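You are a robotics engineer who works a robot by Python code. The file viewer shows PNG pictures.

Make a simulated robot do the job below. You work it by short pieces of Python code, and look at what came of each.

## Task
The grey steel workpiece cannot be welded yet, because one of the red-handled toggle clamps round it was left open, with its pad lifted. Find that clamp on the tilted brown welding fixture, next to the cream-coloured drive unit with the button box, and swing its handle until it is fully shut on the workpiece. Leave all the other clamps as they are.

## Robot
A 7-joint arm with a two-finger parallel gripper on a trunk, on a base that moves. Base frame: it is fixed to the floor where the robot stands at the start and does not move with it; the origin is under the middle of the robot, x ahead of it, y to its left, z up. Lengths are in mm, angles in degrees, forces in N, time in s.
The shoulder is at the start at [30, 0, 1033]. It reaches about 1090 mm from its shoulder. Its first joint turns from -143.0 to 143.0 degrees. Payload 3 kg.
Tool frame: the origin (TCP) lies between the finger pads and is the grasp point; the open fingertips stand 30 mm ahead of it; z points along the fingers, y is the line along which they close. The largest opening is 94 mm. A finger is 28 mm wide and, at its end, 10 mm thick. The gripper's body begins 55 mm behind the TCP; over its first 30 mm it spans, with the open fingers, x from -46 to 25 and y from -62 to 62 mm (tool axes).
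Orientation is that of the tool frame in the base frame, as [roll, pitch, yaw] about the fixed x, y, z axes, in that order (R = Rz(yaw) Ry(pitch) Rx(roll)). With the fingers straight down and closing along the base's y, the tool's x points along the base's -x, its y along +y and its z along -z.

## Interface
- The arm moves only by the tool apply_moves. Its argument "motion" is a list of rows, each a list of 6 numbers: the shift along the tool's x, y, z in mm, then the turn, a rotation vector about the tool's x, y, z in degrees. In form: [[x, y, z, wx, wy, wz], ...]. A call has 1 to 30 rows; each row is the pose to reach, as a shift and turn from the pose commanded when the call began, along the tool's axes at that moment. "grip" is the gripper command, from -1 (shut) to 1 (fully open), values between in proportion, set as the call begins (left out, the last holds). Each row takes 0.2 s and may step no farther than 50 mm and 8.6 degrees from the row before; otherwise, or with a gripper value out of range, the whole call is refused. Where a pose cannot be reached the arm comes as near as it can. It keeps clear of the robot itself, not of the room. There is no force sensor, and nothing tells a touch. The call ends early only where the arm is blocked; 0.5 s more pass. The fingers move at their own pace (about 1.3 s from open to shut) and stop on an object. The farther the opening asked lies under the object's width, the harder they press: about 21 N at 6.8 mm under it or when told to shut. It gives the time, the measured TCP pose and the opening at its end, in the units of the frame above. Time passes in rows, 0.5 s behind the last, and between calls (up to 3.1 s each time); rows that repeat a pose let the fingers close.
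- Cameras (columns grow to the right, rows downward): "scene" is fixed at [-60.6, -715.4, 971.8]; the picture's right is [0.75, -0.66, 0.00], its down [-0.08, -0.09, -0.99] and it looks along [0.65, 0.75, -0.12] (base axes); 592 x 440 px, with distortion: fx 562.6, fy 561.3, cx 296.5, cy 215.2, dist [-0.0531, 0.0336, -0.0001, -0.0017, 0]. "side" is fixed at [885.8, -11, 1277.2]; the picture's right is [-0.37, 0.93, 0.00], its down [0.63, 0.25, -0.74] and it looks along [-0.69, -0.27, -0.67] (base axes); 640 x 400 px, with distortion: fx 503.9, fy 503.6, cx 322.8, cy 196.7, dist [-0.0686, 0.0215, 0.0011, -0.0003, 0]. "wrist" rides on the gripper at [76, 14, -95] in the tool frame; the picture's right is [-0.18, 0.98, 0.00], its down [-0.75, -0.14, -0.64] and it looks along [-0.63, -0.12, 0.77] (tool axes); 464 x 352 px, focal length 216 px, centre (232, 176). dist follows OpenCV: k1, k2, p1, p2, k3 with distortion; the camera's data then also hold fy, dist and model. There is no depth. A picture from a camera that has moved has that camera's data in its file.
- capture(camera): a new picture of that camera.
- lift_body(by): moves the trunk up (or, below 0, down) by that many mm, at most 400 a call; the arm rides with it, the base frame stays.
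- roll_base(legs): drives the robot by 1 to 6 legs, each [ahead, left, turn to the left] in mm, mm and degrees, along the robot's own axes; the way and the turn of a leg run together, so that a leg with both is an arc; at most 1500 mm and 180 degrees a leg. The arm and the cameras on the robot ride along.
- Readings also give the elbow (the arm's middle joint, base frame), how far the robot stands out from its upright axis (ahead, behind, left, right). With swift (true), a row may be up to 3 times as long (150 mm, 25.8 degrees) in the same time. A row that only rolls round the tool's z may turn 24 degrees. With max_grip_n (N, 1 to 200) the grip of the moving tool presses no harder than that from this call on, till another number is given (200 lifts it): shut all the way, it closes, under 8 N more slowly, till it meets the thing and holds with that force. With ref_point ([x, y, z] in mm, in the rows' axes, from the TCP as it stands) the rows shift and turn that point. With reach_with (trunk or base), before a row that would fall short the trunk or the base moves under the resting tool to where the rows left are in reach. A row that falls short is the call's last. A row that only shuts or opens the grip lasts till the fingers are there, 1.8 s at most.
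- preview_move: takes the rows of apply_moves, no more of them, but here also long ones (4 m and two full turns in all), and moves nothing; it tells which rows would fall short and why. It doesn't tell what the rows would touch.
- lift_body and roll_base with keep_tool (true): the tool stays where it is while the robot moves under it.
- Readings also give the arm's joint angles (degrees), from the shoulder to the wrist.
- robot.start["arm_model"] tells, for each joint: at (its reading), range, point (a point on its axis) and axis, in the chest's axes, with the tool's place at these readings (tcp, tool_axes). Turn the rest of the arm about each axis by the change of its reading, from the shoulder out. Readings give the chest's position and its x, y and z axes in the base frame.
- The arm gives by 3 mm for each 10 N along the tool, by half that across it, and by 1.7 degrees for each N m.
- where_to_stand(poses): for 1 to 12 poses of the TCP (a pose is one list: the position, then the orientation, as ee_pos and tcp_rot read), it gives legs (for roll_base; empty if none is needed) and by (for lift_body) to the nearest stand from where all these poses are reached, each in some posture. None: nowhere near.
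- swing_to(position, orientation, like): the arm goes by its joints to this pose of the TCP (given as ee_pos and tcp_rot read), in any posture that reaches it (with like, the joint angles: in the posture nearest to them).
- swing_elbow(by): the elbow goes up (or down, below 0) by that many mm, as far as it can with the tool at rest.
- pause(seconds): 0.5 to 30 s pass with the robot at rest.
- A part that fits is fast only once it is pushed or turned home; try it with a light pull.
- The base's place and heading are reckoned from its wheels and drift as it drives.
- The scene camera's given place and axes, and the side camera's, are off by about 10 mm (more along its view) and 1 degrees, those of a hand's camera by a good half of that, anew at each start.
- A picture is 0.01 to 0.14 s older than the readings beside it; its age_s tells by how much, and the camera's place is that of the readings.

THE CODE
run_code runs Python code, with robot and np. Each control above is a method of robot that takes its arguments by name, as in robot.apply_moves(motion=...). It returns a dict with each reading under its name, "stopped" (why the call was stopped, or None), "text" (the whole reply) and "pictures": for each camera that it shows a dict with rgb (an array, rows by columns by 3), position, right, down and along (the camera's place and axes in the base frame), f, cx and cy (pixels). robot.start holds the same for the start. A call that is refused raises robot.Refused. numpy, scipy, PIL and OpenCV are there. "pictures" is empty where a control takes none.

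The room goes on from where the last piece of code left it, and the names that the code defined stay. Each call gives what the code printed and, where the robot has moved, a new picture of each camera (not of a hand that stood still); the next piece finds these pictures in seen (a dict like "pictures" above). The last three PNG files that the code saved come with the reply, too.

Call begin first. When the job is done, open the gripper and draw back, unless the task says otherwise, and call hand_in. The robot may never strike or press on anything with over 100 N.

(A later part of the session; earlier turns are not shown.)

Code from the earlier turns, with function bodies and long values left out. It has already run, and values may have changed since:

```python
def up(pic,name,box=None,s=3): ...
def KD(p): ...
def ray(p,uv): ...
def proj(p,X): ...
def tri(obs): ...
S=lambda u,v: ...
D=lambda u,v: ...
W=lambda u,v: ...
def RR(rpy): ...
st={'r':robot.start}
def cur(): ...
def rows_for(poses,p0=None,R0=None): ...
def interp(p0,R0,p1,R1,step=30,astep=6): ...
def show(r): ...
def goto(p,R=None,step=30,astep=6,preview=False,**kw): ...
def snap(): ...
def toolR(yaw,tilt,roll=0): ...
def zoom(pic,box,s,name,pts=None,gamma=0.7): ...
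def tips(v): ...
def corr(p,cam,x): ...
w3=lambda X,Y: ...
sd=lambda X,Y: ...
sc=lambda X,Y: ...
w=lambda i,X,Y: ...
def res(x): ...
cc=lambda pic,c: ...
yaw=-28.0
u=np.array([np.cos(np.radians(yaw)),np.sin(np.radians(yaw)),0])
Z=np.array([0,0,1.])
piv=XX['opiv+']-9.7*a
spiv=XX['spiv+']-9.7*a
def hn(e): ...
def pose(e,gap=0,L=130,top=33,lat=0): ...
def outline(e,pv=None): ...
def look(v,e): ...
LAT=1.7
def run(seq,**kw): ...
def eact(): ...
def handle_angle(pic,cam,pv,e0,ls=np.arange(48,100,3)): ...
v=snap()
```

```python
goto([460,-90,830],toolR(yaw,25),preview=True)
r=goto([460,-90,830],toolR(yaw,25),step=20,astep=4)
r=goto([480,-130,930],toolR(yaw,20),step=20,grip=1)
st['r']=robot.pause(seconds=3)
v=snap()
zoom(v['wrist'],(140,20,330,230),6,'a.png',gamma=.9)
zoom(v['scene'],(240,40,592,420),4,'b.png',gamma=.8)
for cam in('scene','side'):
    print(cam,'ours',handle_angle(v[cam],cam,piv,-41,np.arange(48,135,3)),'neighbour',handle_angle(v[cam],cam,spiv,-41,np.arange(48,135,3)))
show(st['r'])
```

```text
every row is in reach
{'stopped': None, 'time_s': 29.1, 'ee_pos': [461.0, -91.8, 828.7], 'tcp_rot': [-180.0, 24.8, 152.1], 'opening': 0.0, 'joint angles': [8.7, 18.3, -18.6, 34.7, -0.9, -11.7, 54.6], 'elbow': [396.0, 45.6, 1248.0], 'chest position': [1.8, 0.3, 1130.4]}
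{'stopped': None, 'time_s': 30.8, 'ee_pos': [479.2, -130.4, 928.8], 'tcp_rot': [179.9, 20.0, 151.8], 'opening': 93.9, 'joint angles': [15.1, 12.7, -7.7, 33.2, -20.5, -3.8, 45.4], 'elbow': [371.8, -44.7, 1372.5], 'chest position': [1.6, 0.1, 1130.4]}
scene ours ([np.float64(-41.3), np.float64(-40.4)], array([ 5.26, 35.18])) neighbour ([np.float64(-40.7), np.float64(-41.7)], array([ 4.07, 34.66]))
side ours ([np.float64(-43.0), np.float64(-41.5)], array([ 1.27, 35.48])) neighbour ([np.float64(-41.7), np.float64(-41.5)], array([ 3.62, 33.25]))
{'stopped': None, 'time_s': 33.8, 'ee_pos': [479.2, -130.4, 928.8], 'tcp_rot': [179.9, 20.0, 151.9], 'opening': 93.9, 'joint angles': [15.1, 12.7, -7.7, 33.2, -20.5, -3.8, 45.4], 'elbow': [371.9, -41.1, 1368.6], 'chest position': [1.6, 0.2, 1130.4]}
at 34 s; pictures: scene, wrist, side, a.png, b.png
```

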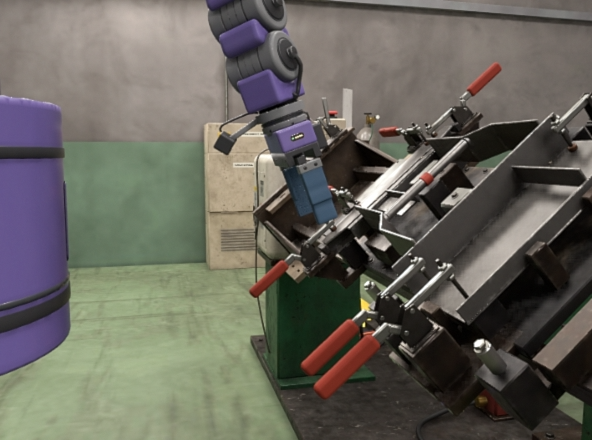

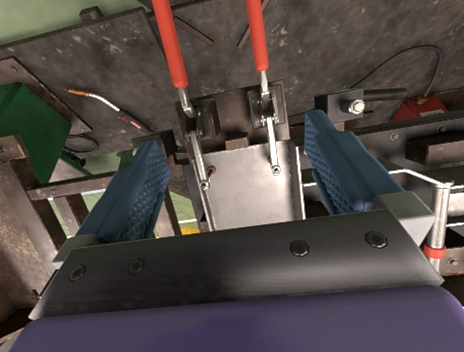

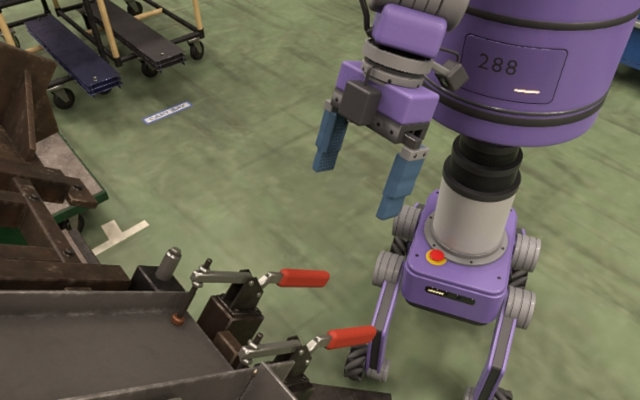

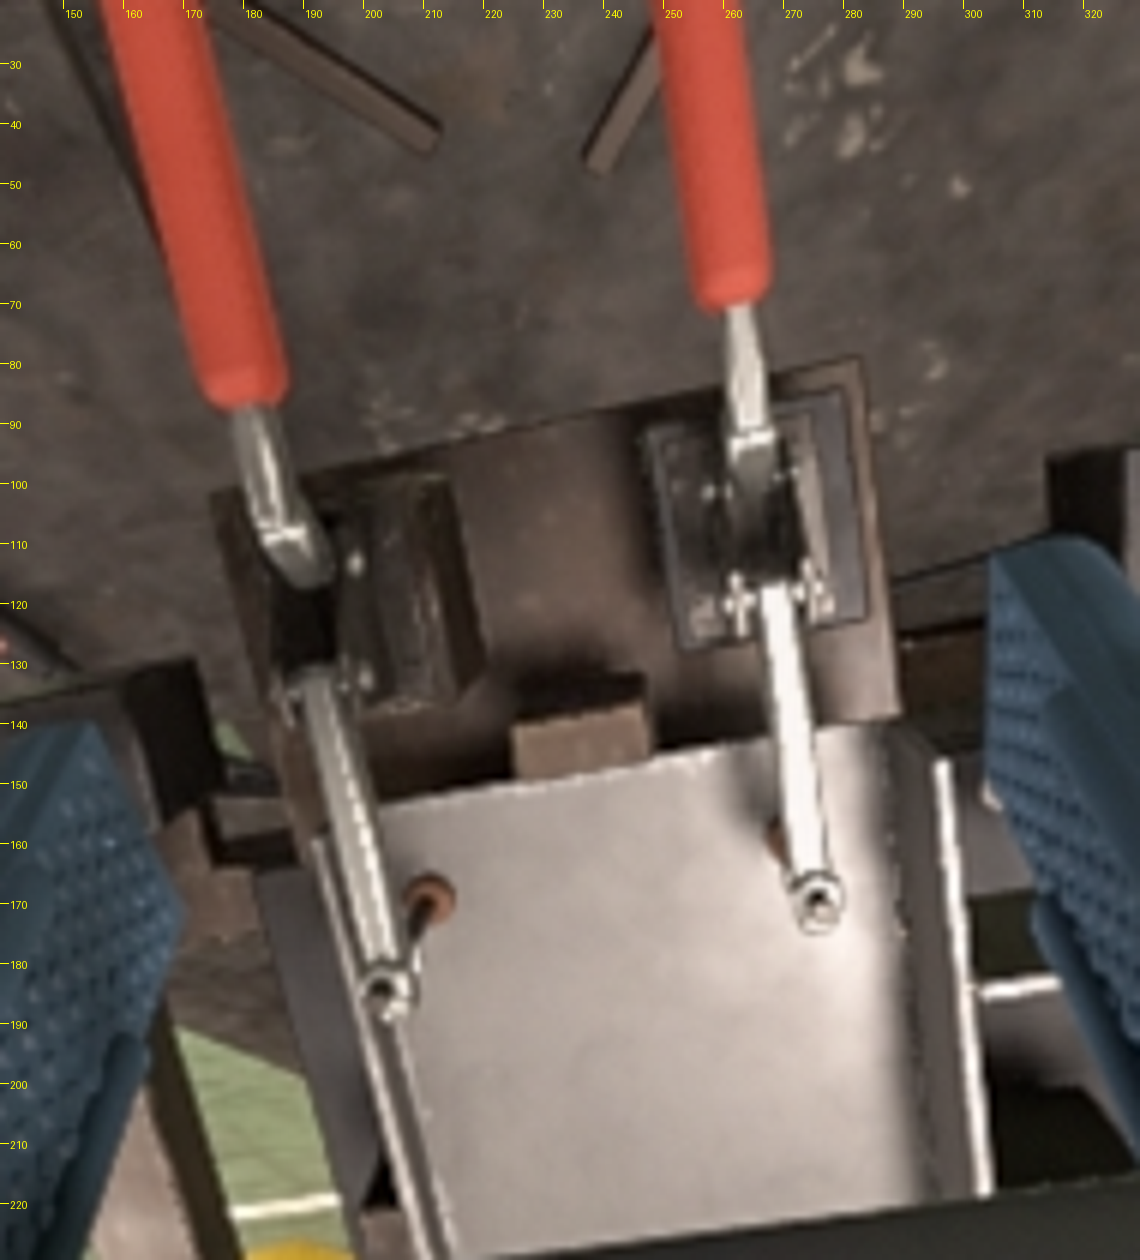

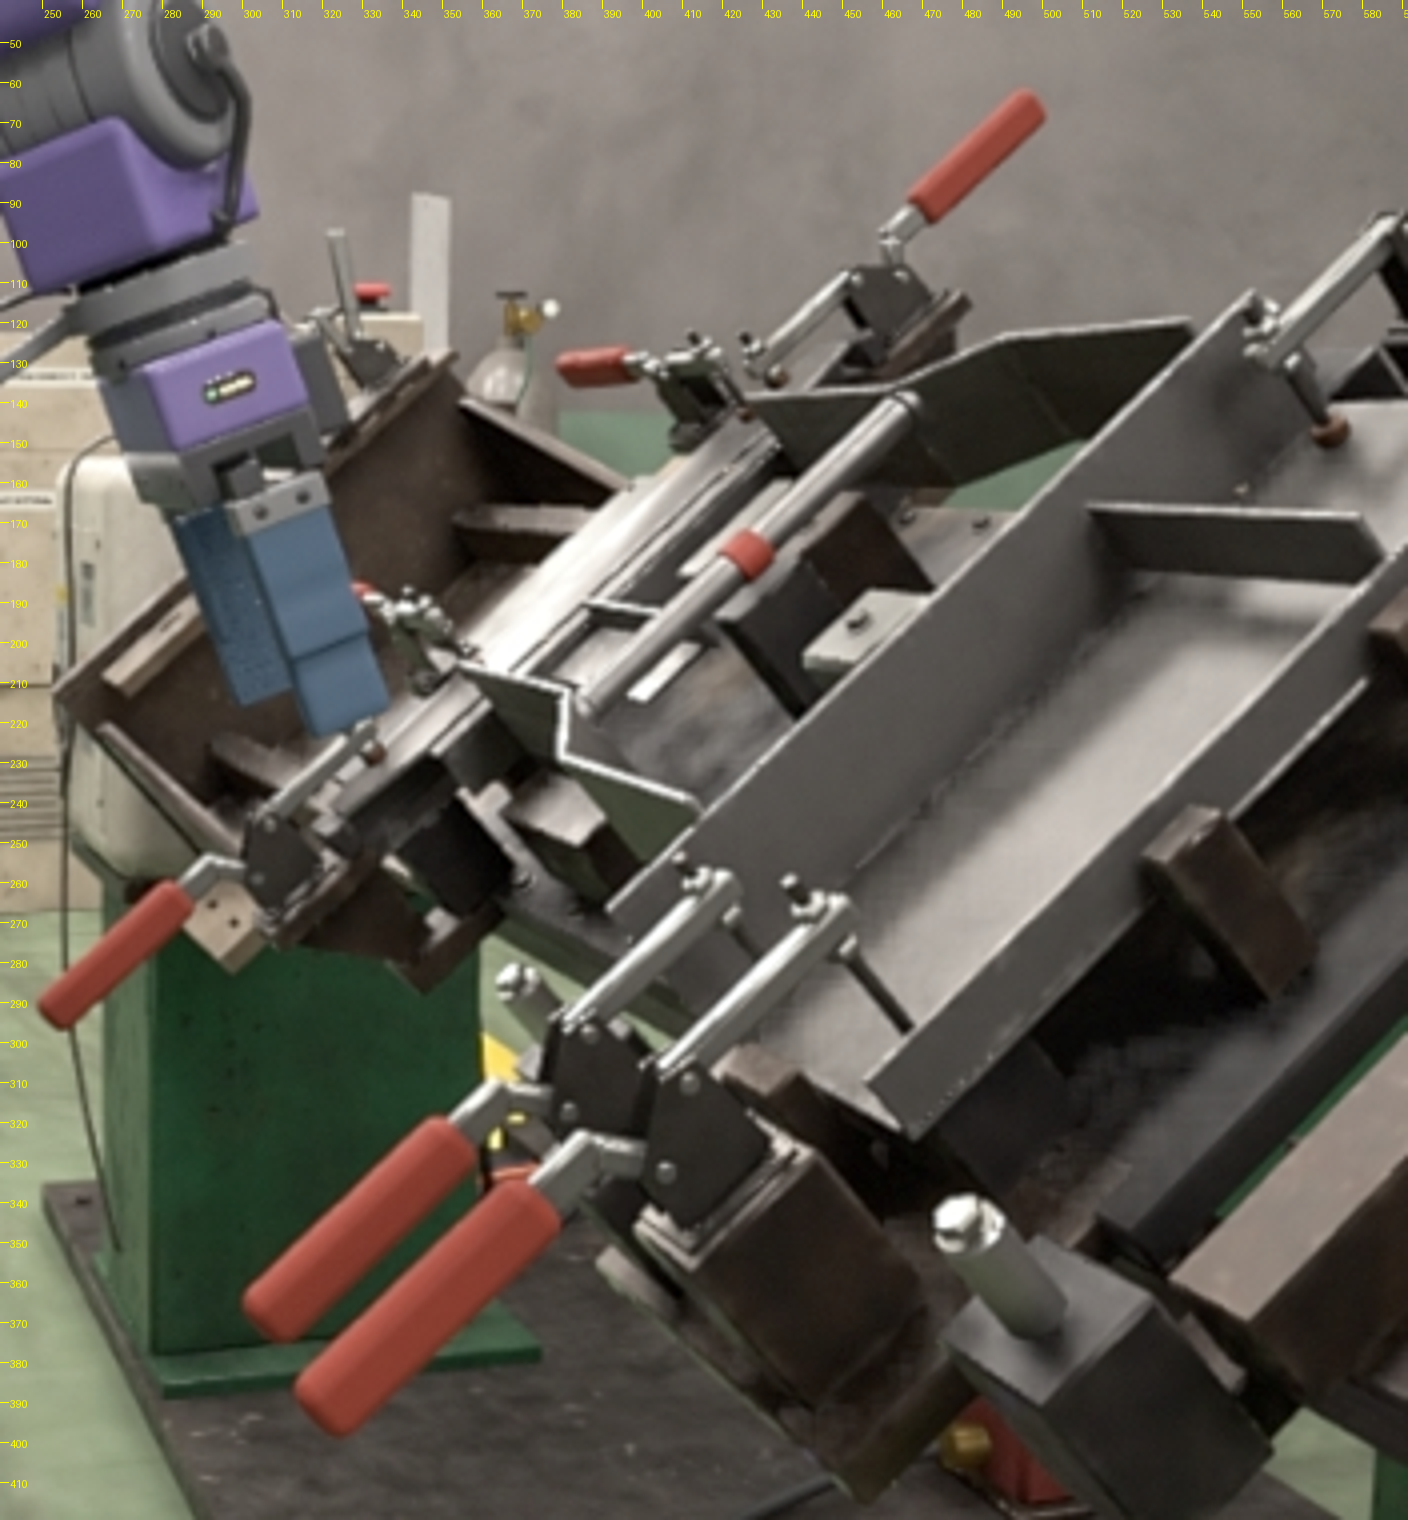

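```python
goto([450,-260,950],toolR(10,22),preview=True)
r=goto([450,-260,950],toolR(10,22),step=25)
v=snap()
zoom(v['wrist'],(140,40,330,230),7,'a.png',gamma=.9)
```

```text
every row is in reach
{'stopped': None, 'time_s': 36.6, 'ee_pos': [451.2, -256.9, 953.2], 'tcp_rot': [-179.8, 22.1, -169.8], 'opening': 93.9, 'joint angles': [28.8, 12.2, 25.8, 29.7, -73.1, 6.1, -6.4], 'elbow': [221.8, -284.5, 1353.3], 'chest position': [2.0, -1.8, 1131.5]}
at 37 s; pictures: scene, wrist, side, a.png
```

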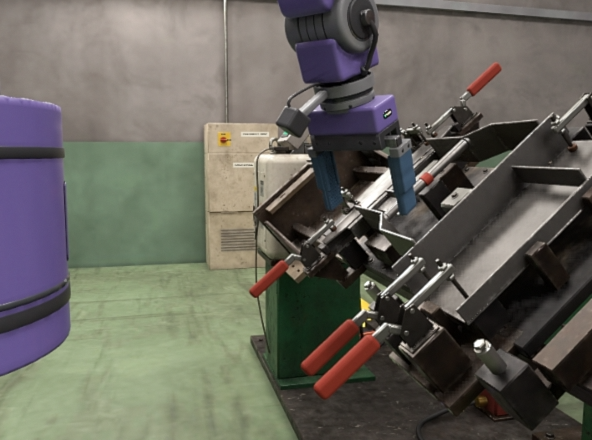

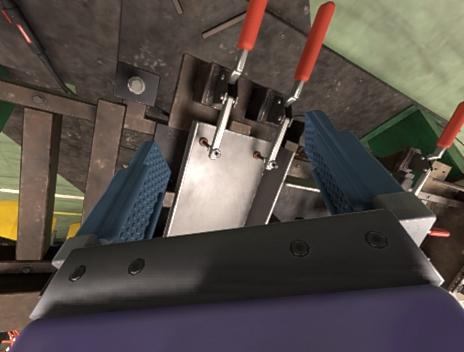

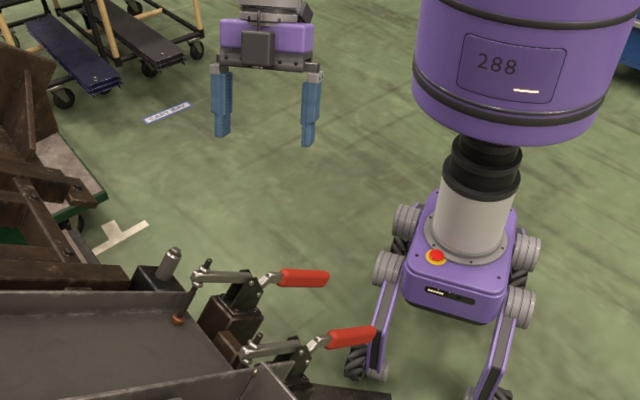

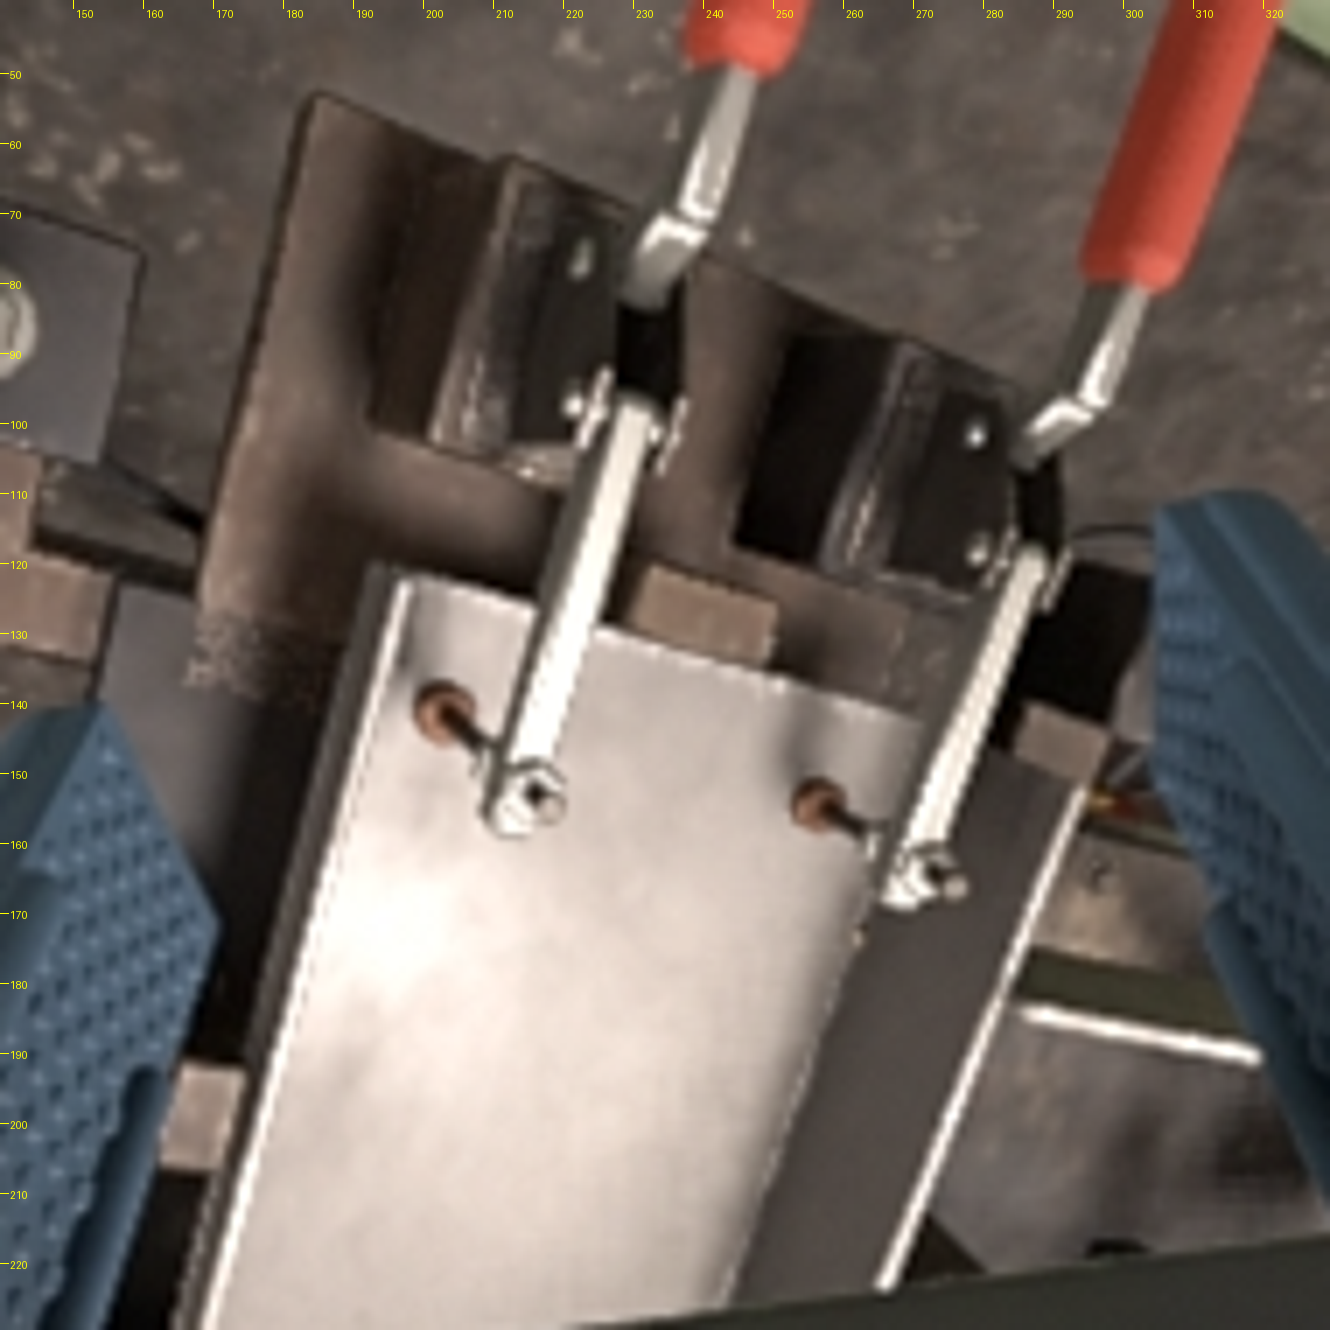

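Request:
hand_in()

```text
Handed in.
```

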